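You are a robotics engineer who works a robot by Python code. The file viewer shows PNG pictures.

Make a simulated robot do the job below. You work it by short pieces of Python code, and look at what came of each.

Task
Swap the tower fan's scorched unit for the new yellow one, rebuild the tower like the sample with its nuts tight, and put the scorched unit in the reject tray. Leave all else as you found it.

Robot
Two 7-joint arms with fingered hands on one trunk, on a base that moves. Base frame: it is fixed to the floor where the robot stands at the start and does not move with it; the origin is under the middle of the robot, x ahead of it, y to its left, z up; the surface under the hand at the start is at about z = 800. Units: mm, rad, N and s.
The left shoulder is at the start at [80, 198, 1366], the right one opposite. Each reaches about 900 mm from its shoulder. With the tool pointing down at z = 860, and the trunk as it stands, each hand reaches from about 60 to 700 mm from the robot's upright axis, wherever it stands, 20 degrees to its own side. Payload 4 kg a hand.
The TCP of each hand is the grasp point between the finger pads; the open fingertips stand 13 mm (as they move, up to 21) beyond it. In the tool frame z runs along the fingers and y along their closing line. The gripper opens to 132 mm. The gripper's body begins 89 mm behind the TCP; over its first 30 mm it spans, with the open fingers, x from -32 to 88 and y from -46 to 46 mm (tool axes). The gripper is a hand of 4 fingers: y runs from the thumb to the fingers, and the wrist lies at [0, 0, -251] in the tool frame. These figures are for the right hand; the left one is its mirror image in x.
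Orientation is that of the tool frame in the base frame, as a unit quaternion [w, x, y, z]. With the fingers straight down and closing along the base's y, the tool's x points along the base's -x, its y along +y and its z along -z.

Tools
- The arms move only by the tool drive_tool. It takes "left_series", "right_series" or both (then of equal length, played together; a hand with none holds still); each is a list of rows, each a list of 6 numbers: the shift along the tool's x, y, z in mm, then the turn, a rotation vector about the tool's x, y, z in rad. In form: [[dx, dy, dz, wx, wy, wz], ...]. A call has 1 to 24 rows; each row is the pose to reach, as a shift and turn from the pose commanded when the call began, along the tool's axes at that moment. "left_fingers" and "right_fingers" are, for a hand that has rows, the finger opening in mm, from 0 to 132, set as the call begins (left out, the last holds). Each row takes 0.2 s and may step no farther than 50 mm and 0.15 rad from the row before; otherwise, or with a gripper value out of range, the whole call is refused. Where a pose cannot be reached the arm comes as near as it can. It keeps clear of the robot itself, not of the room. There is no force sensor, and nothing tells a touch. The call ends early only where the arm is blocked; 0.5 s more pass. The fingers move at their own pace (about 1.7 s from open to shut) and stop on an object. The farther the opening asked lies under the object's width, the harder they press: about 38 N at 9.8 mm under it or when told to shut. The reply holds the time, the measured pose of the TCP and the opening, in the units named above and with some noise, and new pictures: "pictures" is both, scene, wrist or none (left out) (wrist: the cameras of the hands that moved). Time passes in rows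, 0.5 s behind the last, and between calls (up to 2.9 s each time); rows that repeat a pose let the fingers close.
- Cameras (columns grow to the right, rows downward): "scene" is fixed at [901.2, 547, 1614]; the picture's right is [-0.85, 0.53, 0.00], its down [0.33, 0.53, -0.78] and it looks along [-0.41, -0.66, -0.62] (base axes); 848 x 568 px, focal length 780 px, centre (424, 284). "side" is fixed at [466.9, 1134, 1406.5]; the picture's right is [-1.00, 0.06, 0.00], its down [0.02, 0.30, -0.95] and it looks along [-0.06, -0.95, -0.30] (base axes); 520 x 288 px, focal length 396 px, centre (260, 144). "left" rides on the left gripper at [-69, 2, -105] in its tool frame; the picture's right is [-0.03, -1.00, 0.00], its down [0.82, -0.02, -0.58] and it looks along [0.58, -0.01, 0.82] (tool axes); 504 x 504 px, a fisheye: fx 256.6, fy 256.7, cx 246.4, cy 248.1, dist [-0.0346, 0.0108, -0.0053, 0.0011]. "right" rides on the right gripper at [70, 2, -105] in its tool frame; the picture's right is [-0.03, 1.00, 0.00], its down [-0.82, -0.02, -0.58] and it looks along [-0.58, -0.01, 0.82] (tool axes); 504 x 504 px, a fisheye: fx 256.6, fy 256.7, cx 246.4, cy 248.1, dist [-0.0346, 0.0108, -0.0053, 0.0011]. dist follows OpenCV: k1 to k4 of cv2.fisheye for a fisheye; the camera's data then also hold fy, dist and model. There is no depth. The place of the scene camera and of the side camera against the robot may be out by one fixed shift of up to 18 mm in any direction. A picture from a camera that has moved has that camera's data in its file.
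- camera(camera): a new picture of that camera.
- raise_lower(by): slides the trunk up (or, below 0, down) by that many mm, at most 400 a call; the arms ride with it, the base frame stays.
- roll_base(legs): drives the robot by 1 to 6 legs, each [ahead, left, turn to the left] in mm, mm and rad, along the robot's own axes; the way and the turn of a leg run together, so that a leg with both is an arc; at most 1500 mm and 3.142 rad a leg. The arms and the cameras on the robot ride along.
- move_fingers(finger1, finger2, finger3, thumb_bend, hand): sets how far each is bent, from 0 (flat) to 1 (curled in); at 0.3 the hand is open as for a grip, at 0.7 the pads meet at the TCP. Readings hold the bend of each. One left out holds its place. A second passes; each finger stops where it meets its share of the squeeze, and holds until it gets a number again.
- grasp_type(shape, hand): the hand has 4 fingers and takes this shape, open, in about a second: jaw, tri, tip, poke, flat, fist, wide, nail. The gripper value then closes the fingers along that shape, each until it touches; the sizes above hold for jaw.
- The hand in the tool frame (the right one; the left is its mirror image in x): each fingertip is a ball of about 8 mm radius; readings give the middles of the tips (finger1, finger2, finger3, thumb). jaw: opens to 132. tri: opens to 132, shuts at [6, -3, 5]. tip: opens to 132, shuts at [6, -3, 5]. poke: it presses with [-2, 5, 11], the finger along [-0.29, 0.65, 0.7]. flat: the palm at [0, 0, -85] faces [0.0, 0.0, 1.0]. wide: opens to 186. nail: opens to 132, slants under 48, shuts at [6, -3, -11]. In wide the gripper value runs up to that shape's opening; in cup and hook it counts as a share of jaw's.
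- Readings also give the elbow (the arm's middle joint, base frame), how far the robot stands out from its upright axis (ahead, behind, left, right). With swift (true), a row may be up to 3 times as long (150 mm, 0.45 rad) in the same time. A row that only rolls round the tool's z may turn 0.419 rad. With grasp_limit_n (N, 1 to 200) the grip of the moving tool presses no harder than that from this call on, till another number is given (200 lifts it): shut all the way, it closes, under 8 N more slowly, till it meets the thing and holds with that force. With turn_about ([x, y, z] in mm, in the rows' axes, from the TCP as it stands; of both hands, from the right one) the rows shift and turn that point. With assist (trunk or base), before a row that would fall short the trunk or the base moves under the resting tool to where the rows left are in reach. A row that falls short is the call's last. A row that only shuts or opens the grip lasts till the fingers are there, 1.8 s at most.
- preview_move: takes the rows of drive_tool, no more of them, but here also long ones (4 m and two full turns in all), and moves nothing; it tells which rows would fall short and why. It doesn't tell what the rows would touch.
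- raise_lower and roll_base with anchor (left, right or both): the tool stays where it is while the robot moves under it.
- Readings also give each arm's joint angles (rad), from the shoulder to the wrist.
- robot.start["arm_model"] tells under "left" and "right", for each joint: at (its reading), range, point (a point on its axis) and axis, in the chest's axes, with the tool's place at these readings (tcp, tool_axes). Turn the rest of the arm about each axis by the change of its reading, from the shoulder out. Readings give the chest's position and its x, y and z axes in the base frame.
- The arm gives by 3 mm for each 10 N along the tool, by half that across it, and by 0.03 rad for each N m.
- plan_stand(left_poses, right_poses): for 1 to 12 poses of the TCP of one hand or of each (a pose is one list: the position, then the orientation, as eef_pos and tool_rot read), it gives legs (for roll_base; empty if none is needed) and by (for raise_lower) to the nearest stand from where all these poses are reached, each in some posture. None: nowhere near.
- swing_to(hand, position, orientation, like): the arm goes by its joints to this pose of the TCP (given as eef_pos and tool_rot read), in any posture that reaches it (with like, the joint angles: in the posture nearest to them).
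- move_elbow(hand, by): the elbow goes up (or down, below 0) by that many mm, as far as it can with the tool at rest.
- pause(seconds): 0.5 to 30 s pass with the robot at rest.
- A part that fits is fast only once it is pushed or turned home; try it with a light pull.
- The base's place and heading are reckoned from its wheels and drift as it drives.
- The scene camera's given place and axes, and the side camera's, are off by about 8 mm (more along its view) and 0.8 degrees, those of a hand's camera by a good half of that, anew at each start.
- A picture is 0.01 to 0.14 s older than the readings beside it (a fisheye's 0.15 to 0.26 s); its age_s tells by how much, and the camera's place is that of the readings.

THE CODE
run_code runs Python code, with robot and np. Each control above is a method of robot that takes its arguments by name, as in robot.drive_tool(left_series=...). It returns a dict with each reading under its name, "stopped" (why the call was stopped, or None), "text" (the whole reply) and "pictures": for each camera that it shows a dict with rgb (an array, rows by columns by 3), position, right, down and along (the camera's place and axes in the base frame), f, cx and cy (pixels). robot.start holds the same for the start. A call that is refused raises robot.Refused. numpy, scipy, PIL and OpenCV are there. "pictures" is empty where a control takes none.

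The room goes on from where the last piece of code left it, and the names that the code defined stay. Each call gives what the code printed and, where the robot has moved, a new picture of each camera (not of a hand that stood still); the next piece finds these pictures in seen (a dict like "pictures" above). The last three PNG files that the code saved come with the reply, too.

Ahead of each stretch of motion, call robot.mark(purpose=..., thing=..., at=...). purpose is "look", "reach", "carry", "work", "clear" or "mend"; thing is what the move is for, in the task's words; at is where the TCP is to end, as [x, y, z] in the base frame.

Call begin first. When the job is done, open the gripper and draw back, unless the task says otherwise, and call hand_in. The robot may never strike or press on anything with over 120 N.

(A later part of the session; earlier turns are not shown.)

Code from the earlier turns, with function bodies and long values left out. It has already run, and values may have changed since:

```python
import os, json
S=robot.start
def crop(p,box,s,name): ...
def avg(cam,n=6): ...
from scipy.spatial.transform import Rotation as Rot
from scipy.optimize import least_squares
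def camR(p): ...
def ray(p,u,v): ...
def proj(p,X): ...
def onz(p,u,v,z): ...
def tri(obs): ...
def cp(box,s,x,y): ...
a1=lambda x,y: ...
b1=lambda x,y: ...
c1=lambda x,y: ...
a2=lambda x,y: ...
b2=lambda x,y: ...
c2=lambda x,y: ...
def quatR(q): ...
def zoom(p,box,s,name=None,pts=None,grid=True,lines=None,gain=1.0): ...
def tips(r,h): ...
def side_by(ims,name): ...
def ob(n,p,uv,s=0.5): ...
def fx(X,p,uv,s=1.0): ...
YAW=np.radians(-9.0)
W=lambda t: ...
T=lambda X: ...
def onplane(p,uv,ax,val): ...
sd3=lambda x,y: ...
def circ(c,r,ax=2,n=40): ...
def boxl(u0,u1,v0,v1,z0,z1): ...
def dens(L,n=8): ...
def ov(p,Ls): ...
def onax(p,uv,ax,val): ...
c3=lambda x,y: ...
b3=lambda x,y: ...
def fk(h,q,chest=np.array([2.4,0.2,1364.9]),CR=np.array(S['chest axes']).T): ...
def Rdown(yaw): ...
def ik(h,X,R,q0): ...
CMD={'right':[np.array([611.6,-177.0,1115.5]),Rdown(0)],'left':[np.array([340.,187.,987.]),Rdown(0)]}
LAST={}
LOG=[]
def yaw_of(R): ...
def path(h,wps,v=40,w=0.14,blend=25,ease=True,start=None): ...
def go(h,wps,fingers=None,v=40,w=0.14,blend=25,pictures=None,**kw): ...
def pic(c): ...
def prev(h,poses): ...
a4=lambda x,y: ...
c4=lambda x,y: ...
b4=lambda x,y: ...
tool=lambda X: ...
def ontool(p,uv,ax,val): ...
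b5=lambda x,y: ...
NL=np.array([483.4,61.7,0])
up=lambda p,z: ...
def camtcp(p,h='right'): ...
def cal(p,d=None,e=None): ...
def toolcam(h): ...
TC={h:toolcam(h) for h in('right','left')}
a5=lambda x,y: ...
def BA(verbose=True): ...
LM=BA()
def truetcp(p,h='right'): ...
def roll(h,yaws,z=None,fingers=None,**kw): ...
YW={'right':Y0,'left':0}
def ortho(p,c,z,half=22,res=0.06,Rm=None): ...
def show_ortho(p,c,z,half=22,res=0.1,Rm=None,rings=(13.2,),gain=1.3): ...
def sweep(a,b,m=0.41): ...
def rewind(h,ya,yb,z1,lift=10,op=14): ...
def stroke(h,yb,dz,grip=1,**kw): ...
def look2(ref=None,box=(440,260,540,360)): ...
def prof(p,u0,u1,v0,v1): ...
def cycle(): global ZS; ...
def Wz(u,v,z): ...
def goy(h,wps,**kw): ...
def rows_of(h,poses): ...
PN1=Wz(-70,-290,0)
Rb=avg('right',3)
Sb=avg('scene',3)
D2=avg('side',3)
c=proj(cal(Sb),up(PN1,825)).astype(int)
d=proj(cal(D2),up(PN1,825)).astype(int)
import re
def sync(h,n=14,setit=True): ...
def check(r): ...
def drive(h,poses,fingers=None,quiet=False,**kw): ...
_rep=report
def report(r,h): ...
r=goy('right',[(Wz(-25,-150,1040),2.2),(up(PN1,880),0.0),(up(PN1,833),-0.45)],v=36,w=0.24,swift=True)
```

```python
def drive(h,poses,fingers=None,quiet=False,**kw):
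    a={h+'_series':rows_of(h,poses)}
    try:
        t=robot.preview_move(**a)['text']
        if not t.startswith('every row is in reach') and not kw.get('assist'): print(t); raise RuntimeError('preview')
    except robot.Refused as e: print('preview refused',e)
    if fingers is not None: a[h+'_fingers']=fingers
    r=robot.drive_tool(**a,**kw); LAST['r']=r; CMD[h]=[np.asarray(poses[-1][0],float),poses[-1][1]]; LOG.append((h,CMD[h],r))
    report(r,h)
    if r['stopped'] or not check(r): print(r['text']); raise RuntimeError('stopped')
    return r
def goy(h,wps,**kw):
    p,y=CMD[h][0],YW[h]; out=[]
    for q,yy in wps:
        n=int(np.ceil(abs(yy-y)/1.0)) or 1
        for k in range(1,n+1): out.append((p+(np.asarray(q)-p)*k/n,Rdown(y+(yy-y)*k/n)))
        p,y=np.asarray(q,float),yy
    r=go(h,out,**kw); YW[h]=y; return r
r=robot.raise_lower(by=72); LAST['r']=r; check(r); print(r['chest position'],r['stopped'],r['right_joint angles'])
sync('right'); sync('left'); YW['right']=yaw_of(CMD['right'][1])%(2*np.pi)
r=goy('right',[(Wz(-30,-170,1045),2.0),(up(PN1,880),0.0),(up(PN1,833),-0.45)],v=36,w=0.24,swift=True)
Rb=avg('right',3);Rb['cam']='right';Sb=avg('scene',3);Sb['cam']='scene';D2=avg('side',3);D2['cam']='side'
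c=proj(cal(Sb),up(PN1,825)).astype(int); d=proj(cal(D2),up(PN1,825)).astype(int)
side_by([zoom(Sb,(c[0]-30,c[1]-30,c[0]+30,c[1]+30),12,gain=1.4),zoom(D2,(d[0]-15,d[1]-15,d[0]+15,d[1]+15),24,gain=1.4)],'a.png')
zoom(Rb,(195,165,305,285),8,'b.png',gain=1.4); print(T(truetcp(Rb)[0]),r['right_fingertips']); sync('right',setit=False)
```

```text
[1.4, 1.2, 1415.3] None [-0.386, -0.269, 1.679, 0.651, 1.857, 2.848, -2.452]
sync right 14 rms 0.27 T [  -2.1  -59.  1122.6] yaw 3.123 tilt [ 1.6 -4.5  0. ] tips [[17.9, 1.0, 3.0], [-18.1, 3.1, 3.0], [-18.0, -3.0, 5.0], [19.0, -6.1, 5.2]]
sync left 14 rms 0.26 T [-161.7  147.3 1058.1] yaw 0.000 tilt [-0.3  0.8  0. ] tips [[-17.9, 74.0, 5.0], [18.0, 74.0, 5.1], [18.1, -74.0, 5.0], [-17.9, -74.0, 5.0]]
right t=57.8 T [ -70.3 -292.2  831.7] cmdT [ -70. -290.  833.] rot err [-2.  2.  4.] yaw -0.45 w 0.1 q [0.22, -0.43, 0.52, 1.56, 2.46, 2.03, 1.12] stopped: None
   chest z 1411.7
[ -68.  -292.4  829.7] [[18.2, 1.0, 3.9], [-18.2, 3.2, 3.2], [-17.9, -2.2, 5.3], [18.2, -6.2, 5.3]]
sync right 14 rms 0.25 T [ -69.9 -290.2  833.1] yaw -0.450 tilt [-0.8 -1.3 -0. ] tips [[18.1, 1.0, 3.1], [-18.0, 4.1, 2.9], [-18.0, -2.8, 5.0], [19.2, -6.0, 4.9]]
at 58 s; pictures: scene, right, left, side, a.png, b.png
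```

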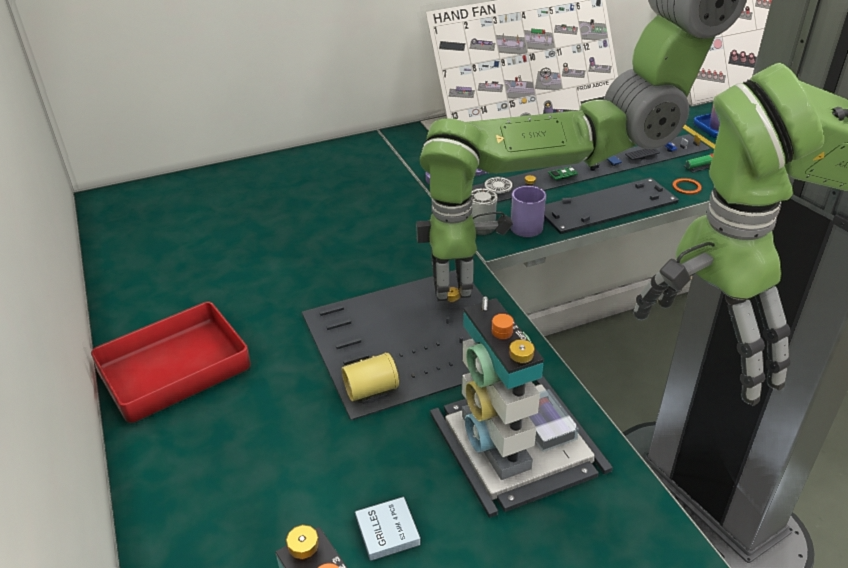

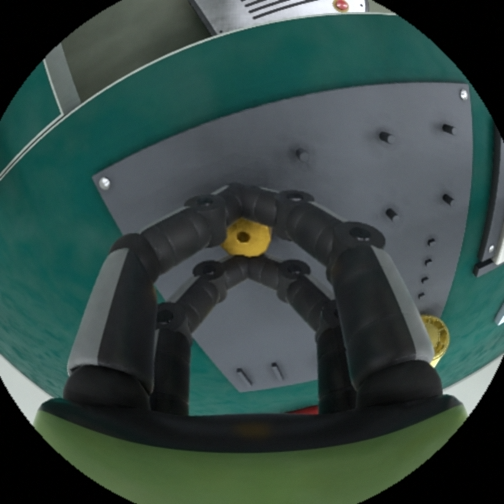

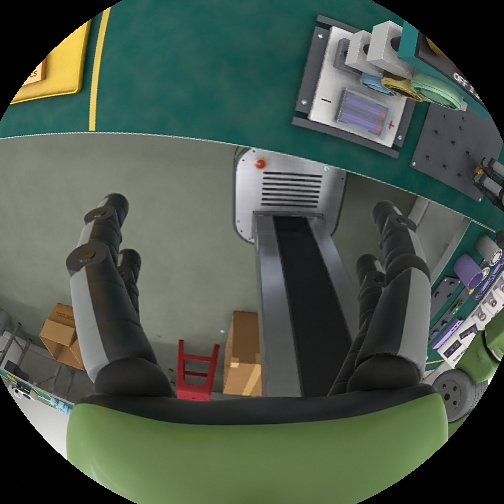

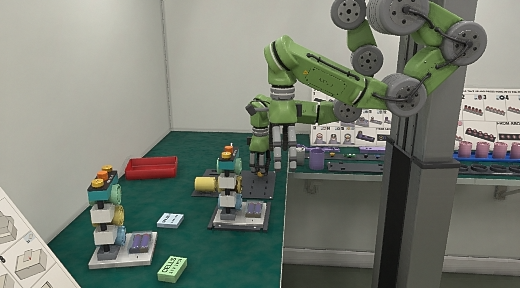

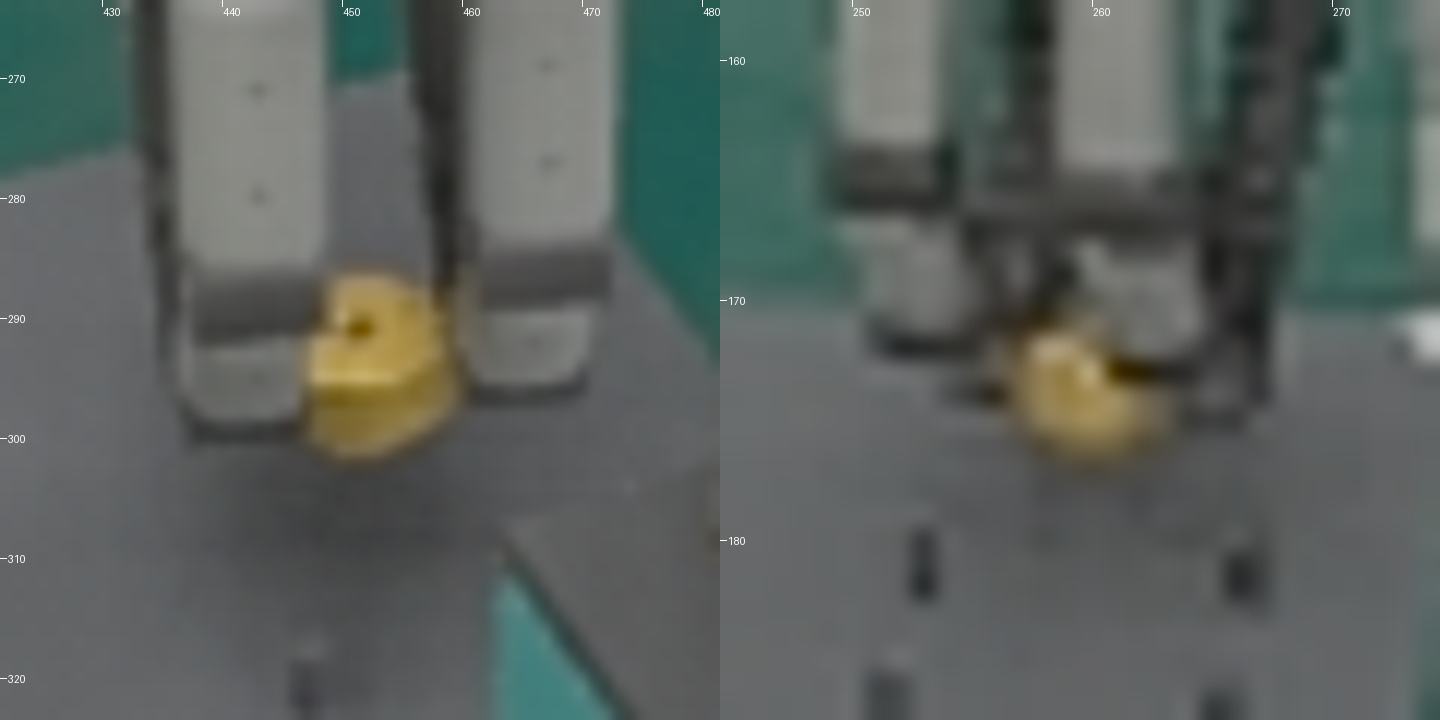

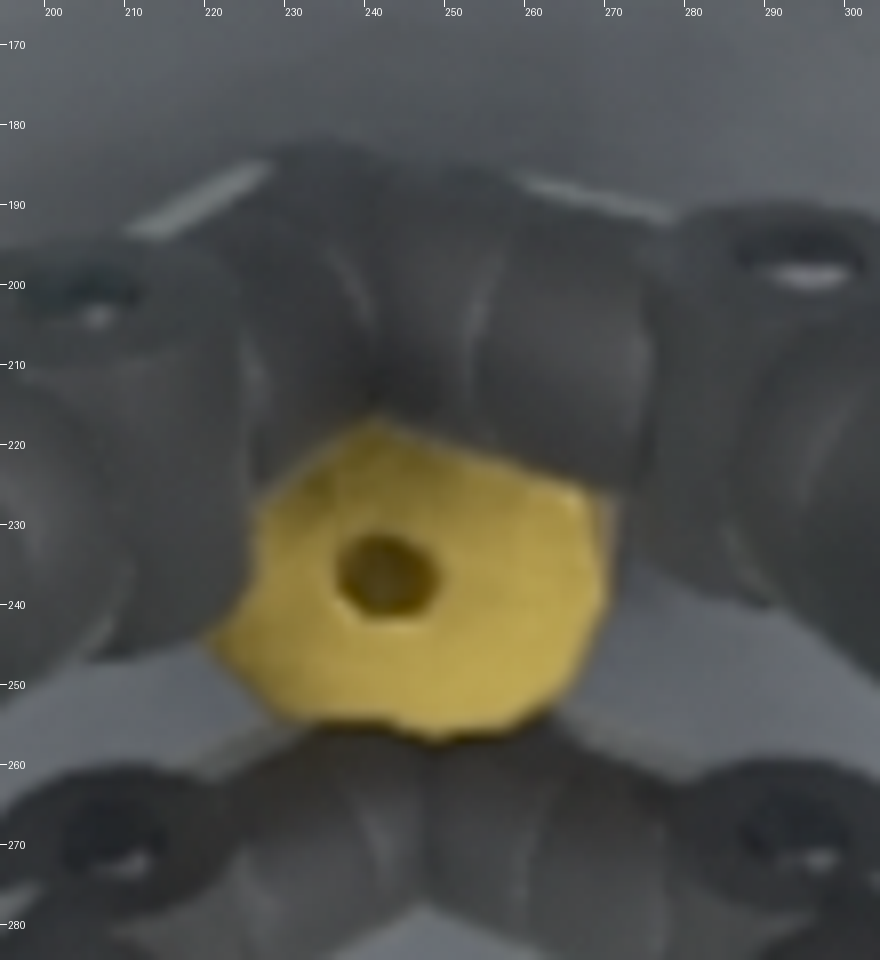

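```python
p0,R0=CMD['right']
r=drive('right',[(up(p0,z),R0) for z in (829,825,822.5,821.5)])
def lookat(X,name='a.png',hb=(195,165,305,285)):
    Rb=avg('right',3);Rb['cam']='right';Sb=avg('scene',3);Sb['cam']='scene';D2=avg('side',3);D2['cam']='side'
    c=proj(cal(Sb),X).astype(int); d=proj(cal(D2),X).astype(int)
    side_by([zoom(Sb,(c[0]-25,c[1]-30,c[0]+25,c[1]+30),10,gain=1.4),zoom(D2,(d[0]-10,d[1]-15,d[0]+10,d[1]+15),20,gain=1.4),zoom(Rb,hb,5,gain=1.4)],name)
    print('cam tcp',T(truetcp(Rb)[0])); return Rb,Sb,D2
o=lookat(up(PN1,825)); print(r['right_fingertips'])
```

```text
right t=58.8 T [ -70.1 -290.9  822.4] cmdT [ -70.  -290.   821.5] rot err [ 1.  4. -4.] yaw -0.45 w 0.1 q [0.22, -0.42, 0.5, 1.54, 2.48, 1.99, 1.15] stopped: None
   chest z 1411.7
cam tcp [ -69.5 -289.9  821.6]
[[18.2, 1.0, 3.9], [-18.2, 3.2, 3.2], [-17.9, -2.2, 5.3], [18.2, -6.2, 5.3]]
at 59 s; pictures: scene, right, side, a.png
```

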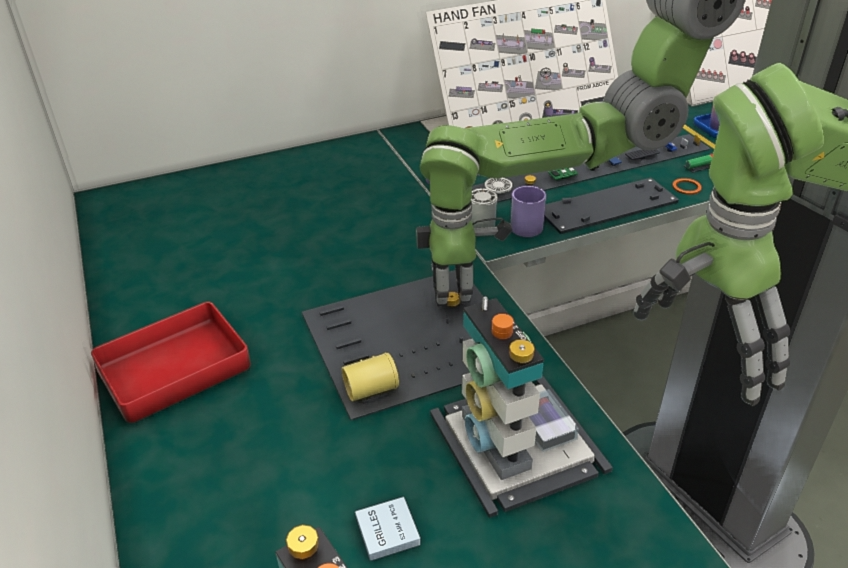

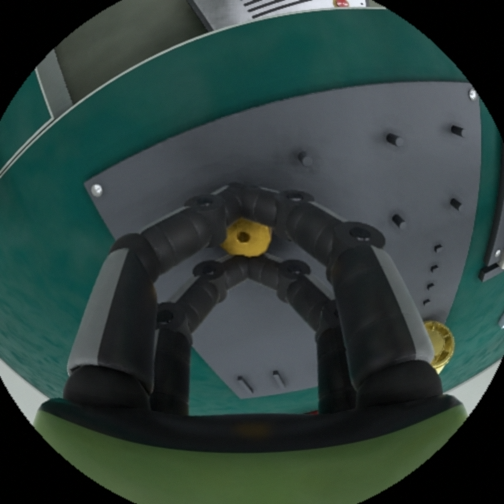

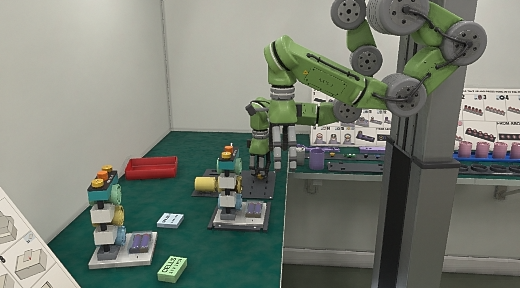

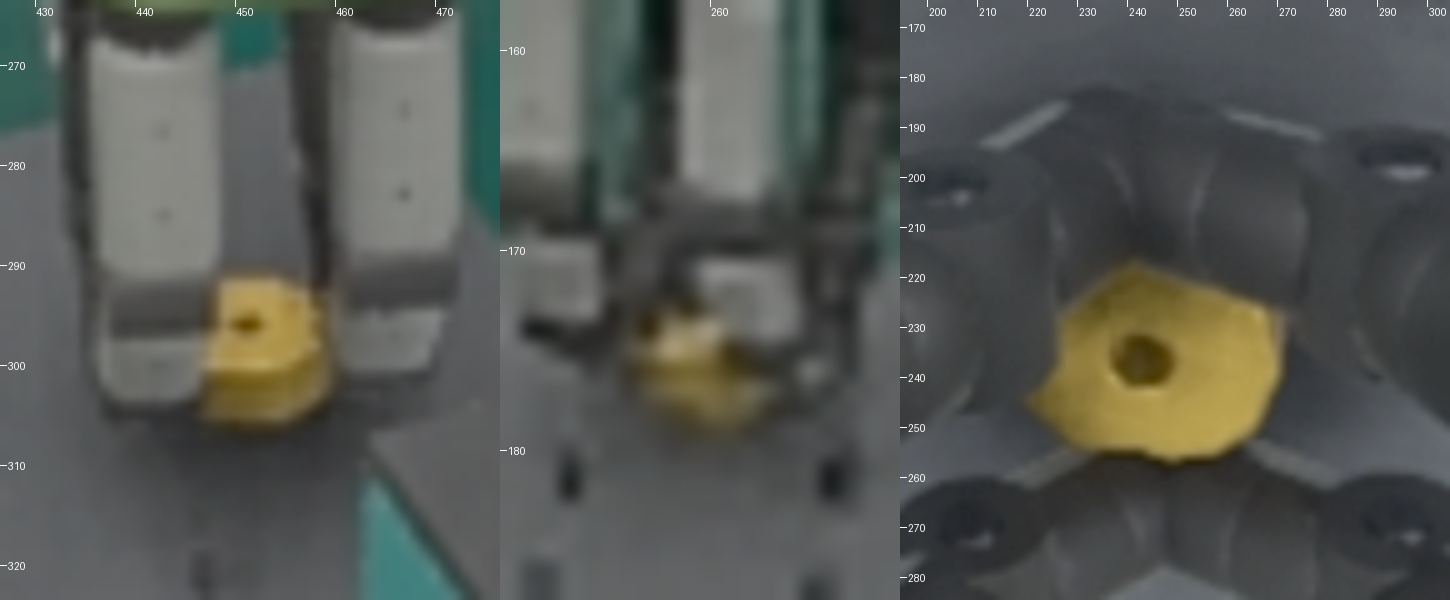

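```python
Rb,Sb,D2=o; R12=Rb
print([ (z,proj(cal(D2),up(PN1,z)).round(1).tolist(),proj(cal(Sb),up(PN1,z)).round(1).tolist()) for z in (802,806,810,820)])
allp=np.array([LM[n] for n in LM])
side_by([zoom(Rb,(75,165,125,215),10,pts=proj(cal(Rb),allp),gain=1.5),zoom(Rb,(285,80,485,310),4.5,pts=proj(cal(Rb),allp),gain=1.5)],'a.png')
```

```text
[(802, [260.2, 178.8], [452.5, 305.2]), (806, [260.2, 177.8], [452.5, 303.3]), (810, [260.2, 176.8], [452.5, 301.4]), (820, [260.2, 174.4], [452.6, 296.6])]
at 59 s; pictures: a.png
```

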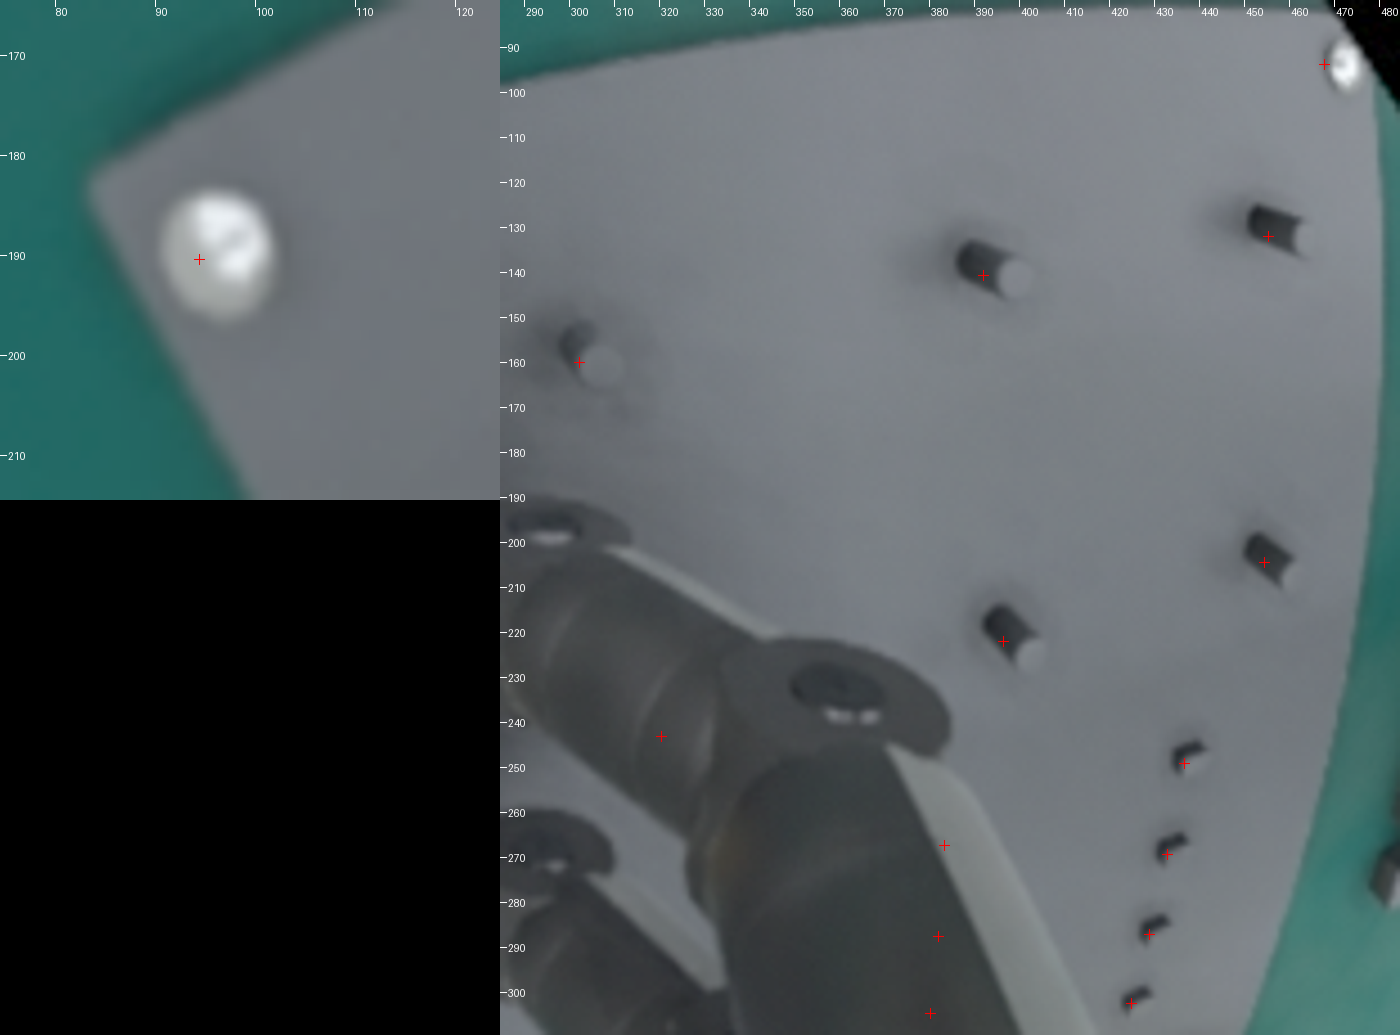

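```python
p0,R0=CMD['right']
r=drive('right',[(up(p0,z),R0) for z in (820,818.5)])
o=lookat(up(PN1,825)); print(r['right_fingertips'])
```

```text
right t=59.5 T [ -70.6 -291.4  821.8] cmdT [ -70.  -290.   818.5] rot err [-2.  0. -4.] yaw -0.45 w 0.1 q [0.22, -0.42, 0.5, 1.54, 2.49, 1.98, 1.16] stopped: None
   chest z 1411.6
cam tcp [ -69.5 -292.   820.6]
[[18.2, 1.0, 3.9], [-18.2, 3.2, 3.2], [-17.9, -2.2, 5.3], [18.2, -6.2, 5.3]]
at 60 s; pictures: scene, side, a.png
```

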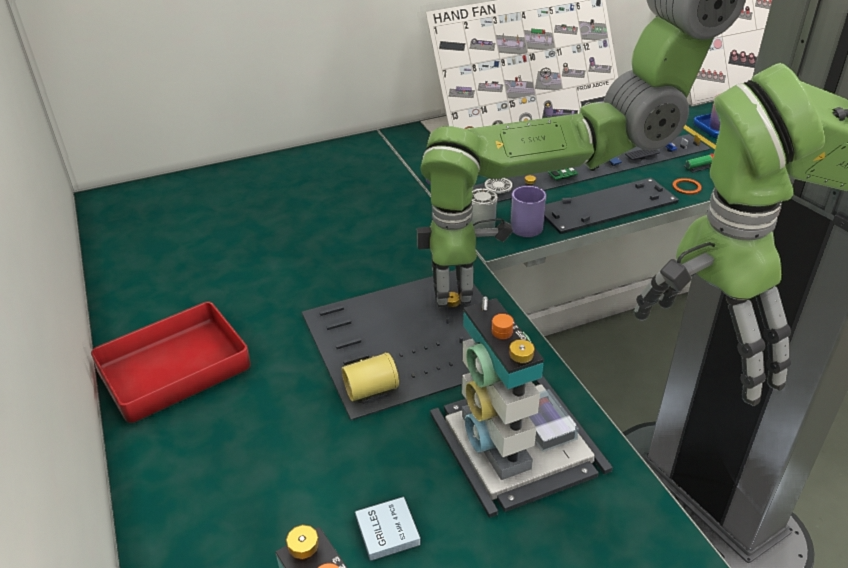

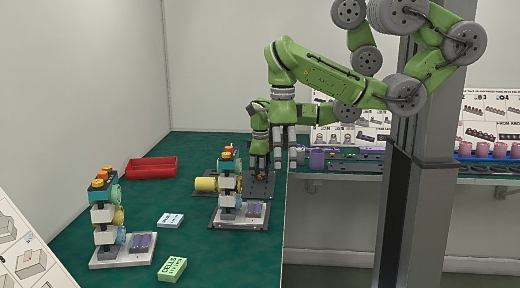

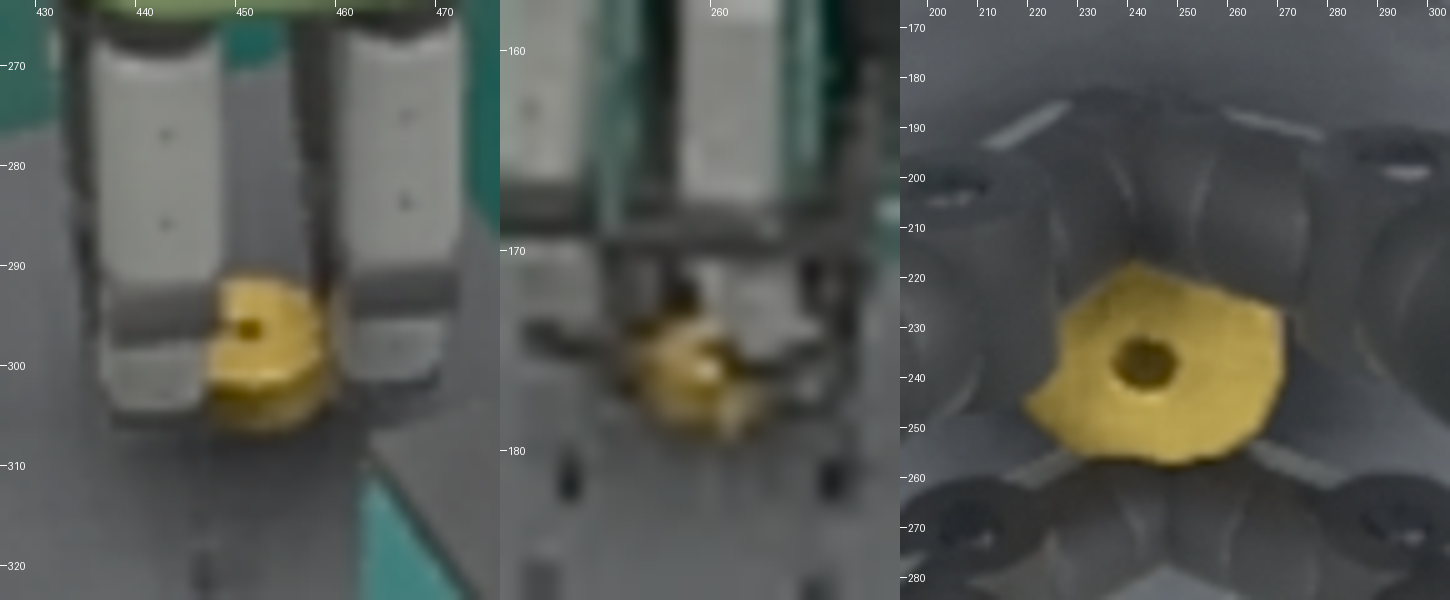

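```python
p0,R0=CMD['right']
robot.mark(purpose='clear',thing='right nut',at=up(p0,860).tolist())
r=drive('right',[(up(p0,z),R0) for z in (818.5,820,826,840,860)],fingers=22)
o=lookat(up(PN1,815),hb=(195,150,305,270)); R13,S13,D13=o
```

```text
right t=62.3 T [ -70.1 -289.7  860.2] cmdT [ -70. -290.  860.] rot err [-2.  2. -6.] yaw -0.46 w 23.0 q [0.21, -0.47, 0.59, 1.6, 2.4, 2.14, 1.07] stopped: None
   chest z 1411.4
cam tcp [ -69.7 -289.9  860.2]
at 62 s; pictures: scene, right, side, a.png
```

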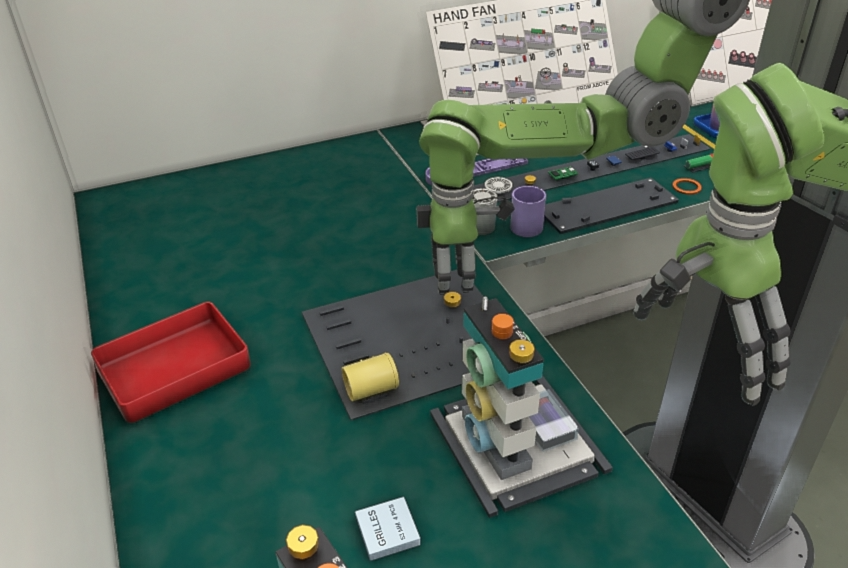

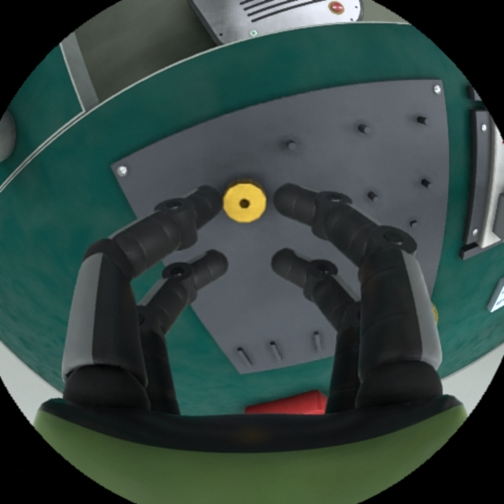

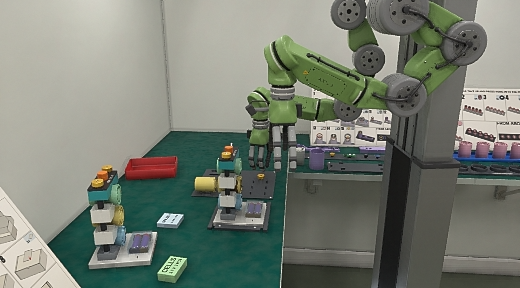

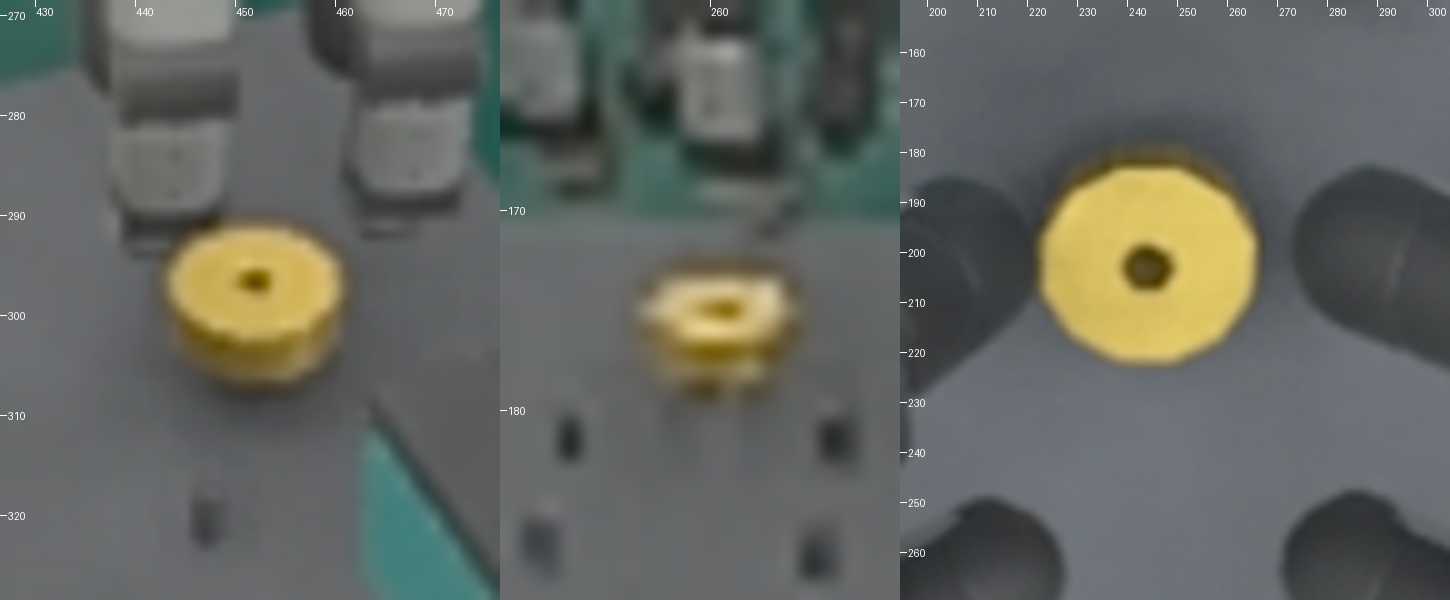

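```python
N1,e=tri([(cal(R13),243.9,203.0),(cal(S13),451.9,296.5),(cal(D13),260.5,174.8)]); print(T(N1),e)
robot.mark(purpose='reach',thing='left nut',at=up(NL,1027).tolist())
Y0L=YAW-np.radians(104)
r=goy('right',[(Wz(-45,-185,1040),-1.1),(Wz(-5,-40,1075),-1.7),(up(NL,1068),Y0L),(up(NL,1045),Y0L)],v=40,w=0.14,blend=35)
print([l for l in r['text'].split('\n') if 'allow' in l])
o=lookat(up(NL,1030),hb=(195,150,305,270)); R14,S14,D14=o
```

```text
[ -70.4 -292.6  817.7] [0.4, 0.5, 0.6]
right t=65.6 T [   0.3   47.5 1044.4] cmdT [   0.    45.7 1045. ] rot err [ 1.  3. -0.] yaw -1.97 w 21.9 q [-0.57, 0.16, 0.83, 1.01, 2.0, 2.69, 2.98] stopped: None
   chest z 1427.9
["right joints allow a turn about the tool's z of: [0.175, -6.283]"]
cam tcp [   0.6   47.1 1043.3]
at 66 s; pictures: scene, right, side, a.png
```

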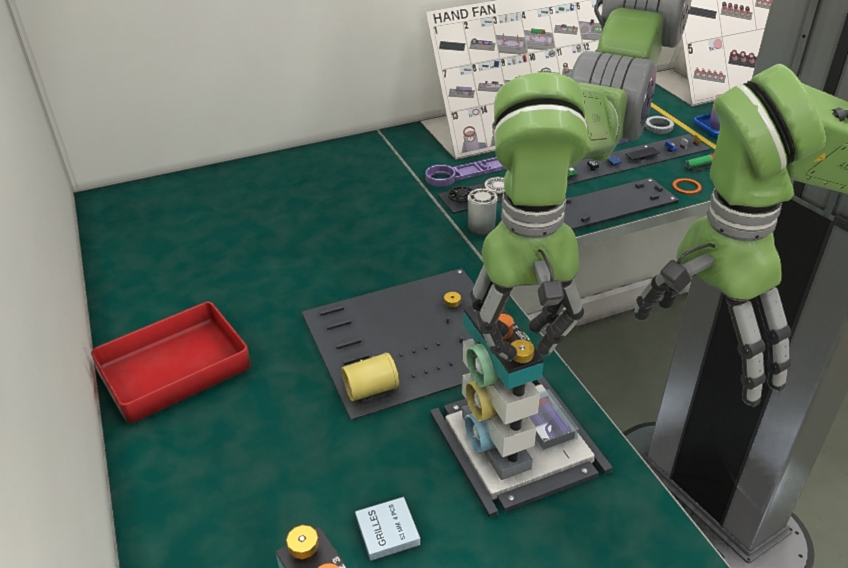

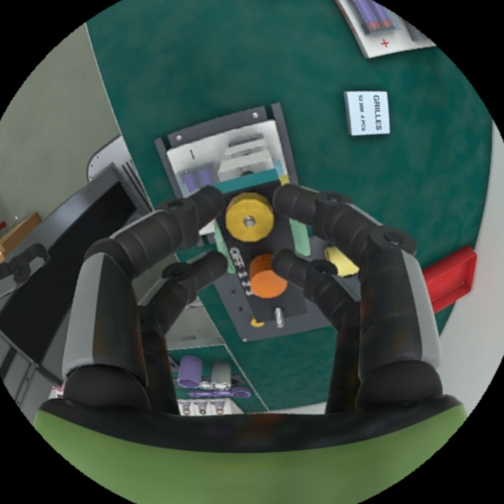

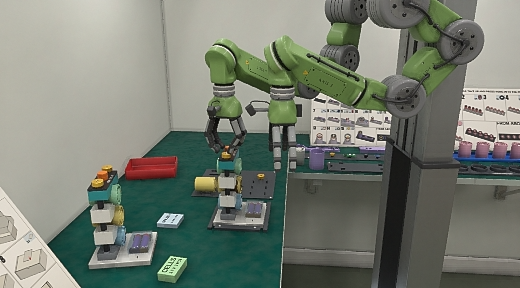

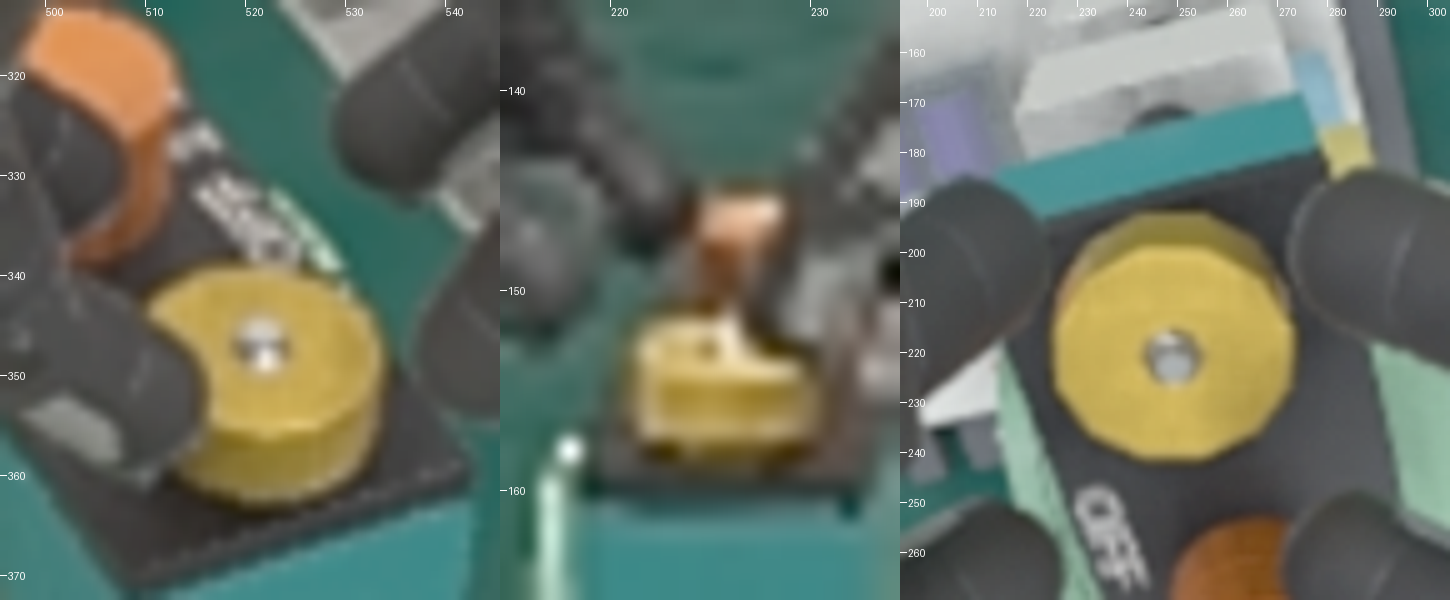

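```python
tc=cal(TC['right'])
print(onz(tc,249.3,235.3,2.7))
off=onz(tc,249.0,220.3,19.3); print(off)
Y0L=YAW-np.radians(100)
pn=CMD['right'][0]+CMD['right'][1]@np.array([off[0],off[1],0]); print(T(pn))
r=goy('right',[(up(pn,1027.3),Y0L)],v=10,fingers=16)
o=lookat(up(NL,1025),hb=(195,170,305,290)); R15,S15,D15=o
```

```text
[0.3 0.4 2.7]
[-0.3  0.5 19.3]
[   0.4   45.2 1045. ]
right t=67.3 T [   0.8   45.3 1025.1] cmdT [   0.4   45.2 1027.3] rot err [ 1. -2. -7.] yaw -1.91 w 15.3 q [-0.57, 0.16, 0.76, 1.06, 2.06, 2.62, 2.97] stopped: None
   chest z 1427.4
cam tcp [   1.9   46.  1026.2]
at 67 s; pictures: scene, right, side, a.png
```

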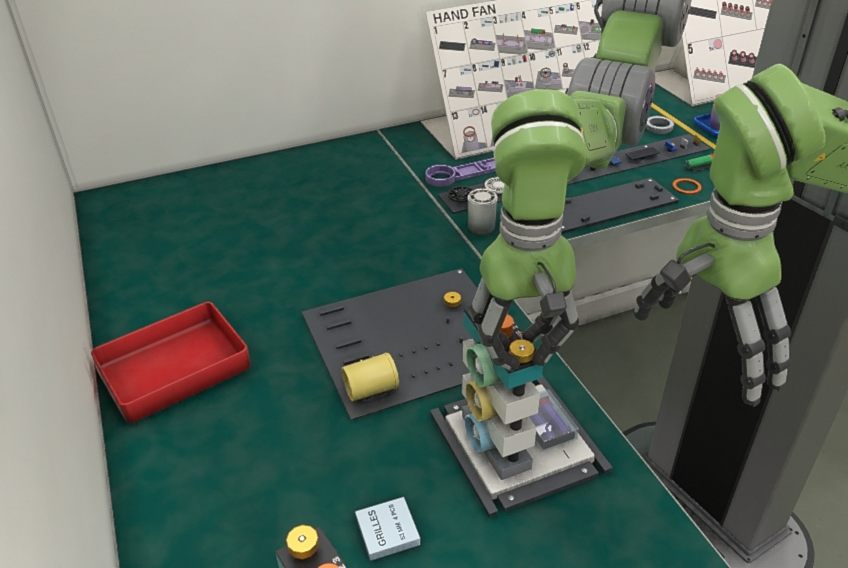

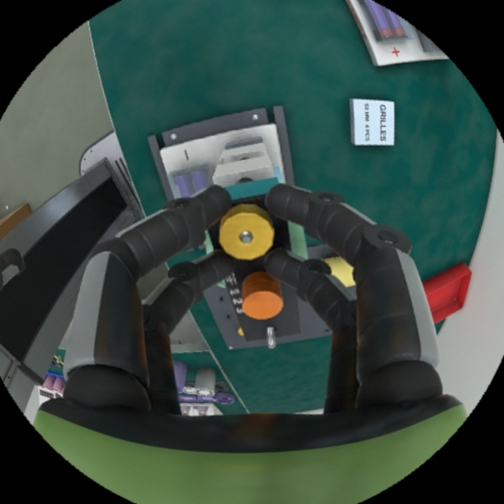

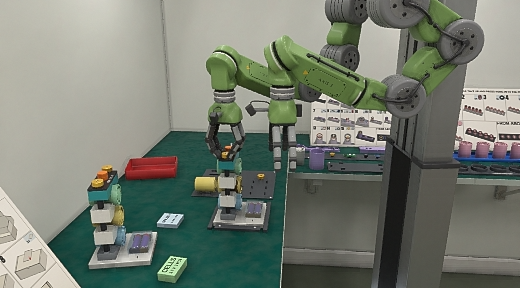

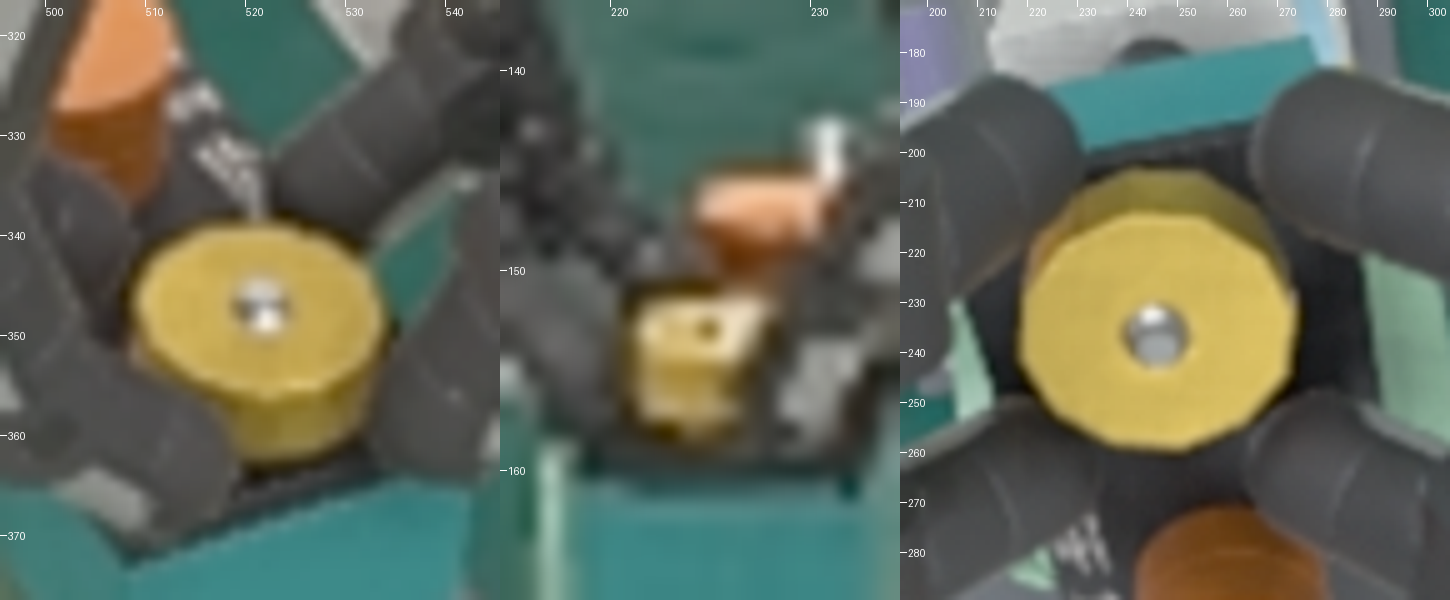

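```python
p0,R0=CMD['right']; pn=p0+R0@np.array([0,-1.0,-1.0])
robot.mark(purpose='work',thing='left nut',at=pn.tolist())
r=drive('right',[(pn,R0)]*3,fingers=0,grasp_limit_n=30)
Ra=avg('right',2);Ra['cam']='right'
Y1L=YAW+np.radians(200)
ys=np.concatenate([YW['right']+np.array([0.08]),sweep(YW['right']+0.08,Y1L)])
r=roll('right',ys,CMD['right'][0][2]+0.8*(ys-ys[0])/(ys[-1]-ys[0])); check(r); print(r['right_fingertips'])
o=lookat(up(NL,1025),hb=(195,170,305,290)); HL=[R15,Ra,o[0]]
side_by([zoom(q,(215,205,285,270),7) for q in HL],'c.png')
```

```text
right t=68.4 T [  -0.6   45.9 1028.5] cmdT [  -0.6   45.4 1028.3] rot err [ 1. -2. -7.] yaw -1.91 w 0.0 q [-0.57, 0.16, 0.77, 1.06, 2.06, 2.62, 2.97] stopped: None
   chest z 1427.4
right t=72.5 T [  -0.7   44.9 1029.2] cmdT [  -0.6   45.4 1029.1] rot err [-6.  1. -2.] yaw -2.95 w 0.0 q [-0.57, -0.0, 1.42, 0.3, 2.41, 2.13, -1.92] stopped: None
   chest z 1430.7
[[17.2, 3.6, 4.5], [-18.1, 2.7, 4.4], [-17.7, -3.1, 3.4], [20.6, -2.4, 4.0]]
cam tcp [   1.3   46.8 1028. ]
at 73 s; pictures: scene, right, side, a.png, c.png
```

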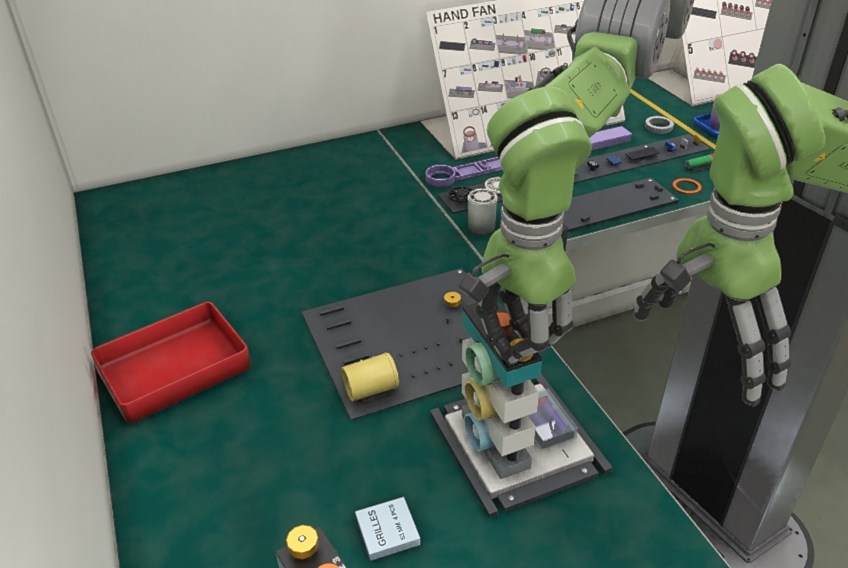

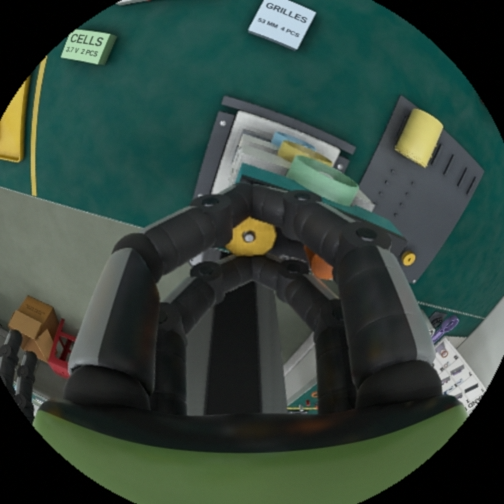

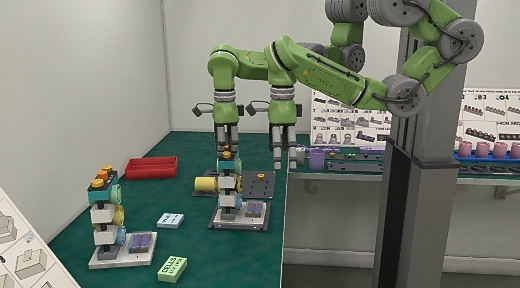

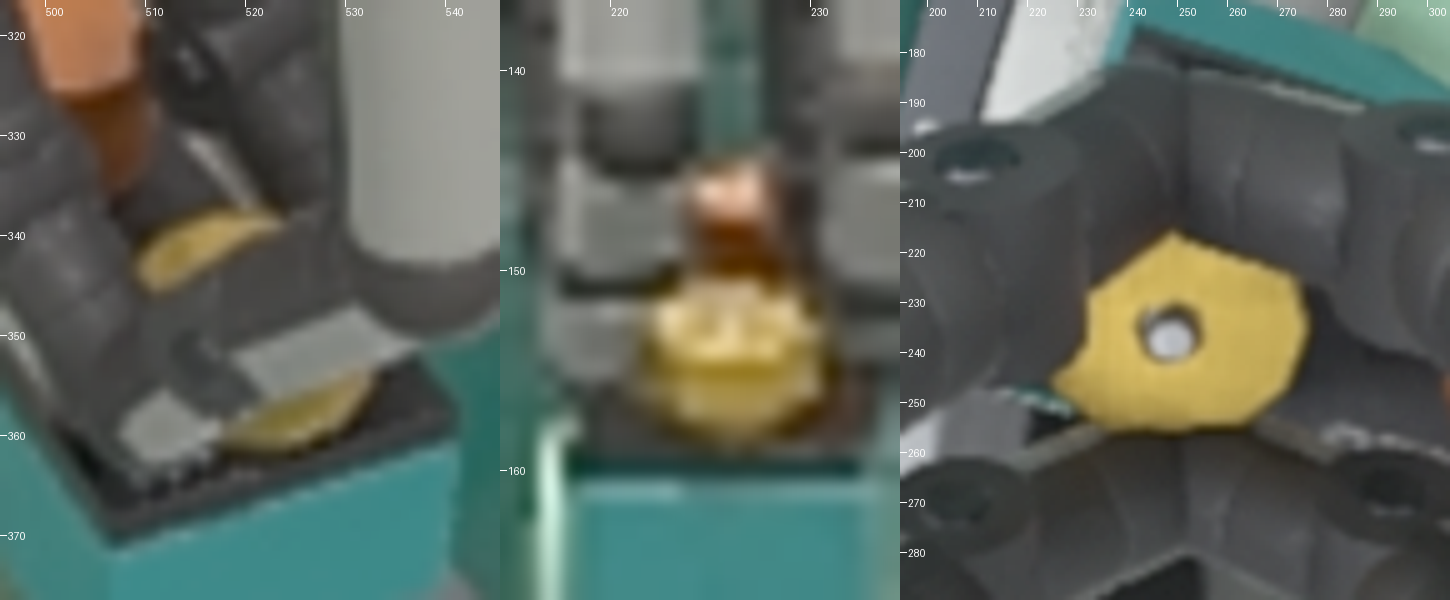

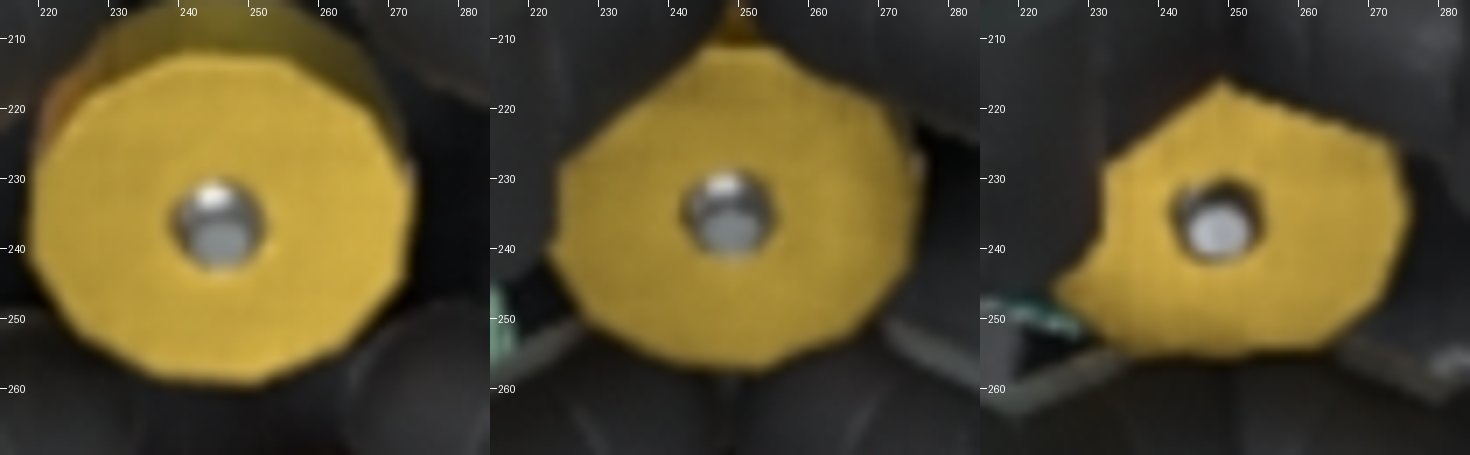

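```python
_roll=roll
def roll(h,yaws,z=None,fingers=None,**kw):
    p0=CMD[h][0]; y0=YW[h]
    rows=[[0,0,float(0 if z is None else p0[2]-z[i]),0,0,float(-(y-y0))] for i,y in enumerate(yaws)]
    t=robot.preview_move(**{h+'_series':rows})['text']
    if not t.startswith('every row is in reach'): print(t); raise RuntimeError('preview')
    r=_roll(h,yaws,z,fingers,**kw)
    if r['stopped'] or not check(r): raise RuntimeError('stopped')
    return r
ZS=1028.3
for k in range(2):
    ZS+=0.7
    r=rewind('right',Y1L,Y0L,ZS,lift=8)
    Ra=avg('right',2);Ra['cam']='right'
    r=stroke('right',Y1L,0.85,grip=0,grasp_limit_n=10); print(r['right_fingertips'])
    Rb=avg('right',2);Rb['cam']='right'; HL+=[Ra,Rb]
side_by([zoom(q,(215,205,285,270),5) for q in HL[-4:]],'c.png')
o=lookat(up(NL,1025),hb=(195,170,305,290))
```

```text
right t=77.6 T [  -0.8   45.2 1029. ] cmdT [  -0.6   45.4 1029. ] rot err [-3.  0.  5.] yaw -1.90 w 14.6 q [-0.57, 0.25, 0.55, 1.23, 1.95, 2.75, 2.85] stopped: None
   chest z 1431.4
right t=81.5 T [  -0.4   45.8 1032.1] cmdT [  -0.6   45.4 1029.8] rot err [-2.  2.  0.] yaw -2.95 w 0.1 q [-0.57, -0.0, 1.38, 0.37, 2.38, 2.17, -1.95] stopped: None
   chest z 1433.0
[[18.0, 3.8, 6.4], [-17.9, 2.1, 3.6], [-18.1, -4.8, 4.4], [19.2, -3.0, 3.1]]
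right t=86.5 T [  -0.9   43.7 1030. ] cmdT [  -0.6   45.4 1029.7] rot err [-1.  4. -7.] yaw -1.91 w 14.6 q [-0.57, 0.23, 0.61, 1.18, 1.98, 2.71, 2.89] stopped: None
   chest z 1433.0
right t=90.5 T [  -1.8   45.8 1029.4] cmdT [  -0.6   45.4 1030.5] rot err [2. 2. 2.] yaw -2.95 w 0.1 q [-0.57, -0.01, 1.43, 0.3, 2.41, 2.12, -1.92] stopped: None
   chest z 1433.0
[[17.5, 6.9, 4.8], [-17.8, 5.1, 3.9], [-17.8, -5.2, 5.3], [18.8, -3.9, 4.0]]
cam tcp [   0.1   45.2 1028.7]
at 91 s; pictures: scene, side, c.png, a.png
```

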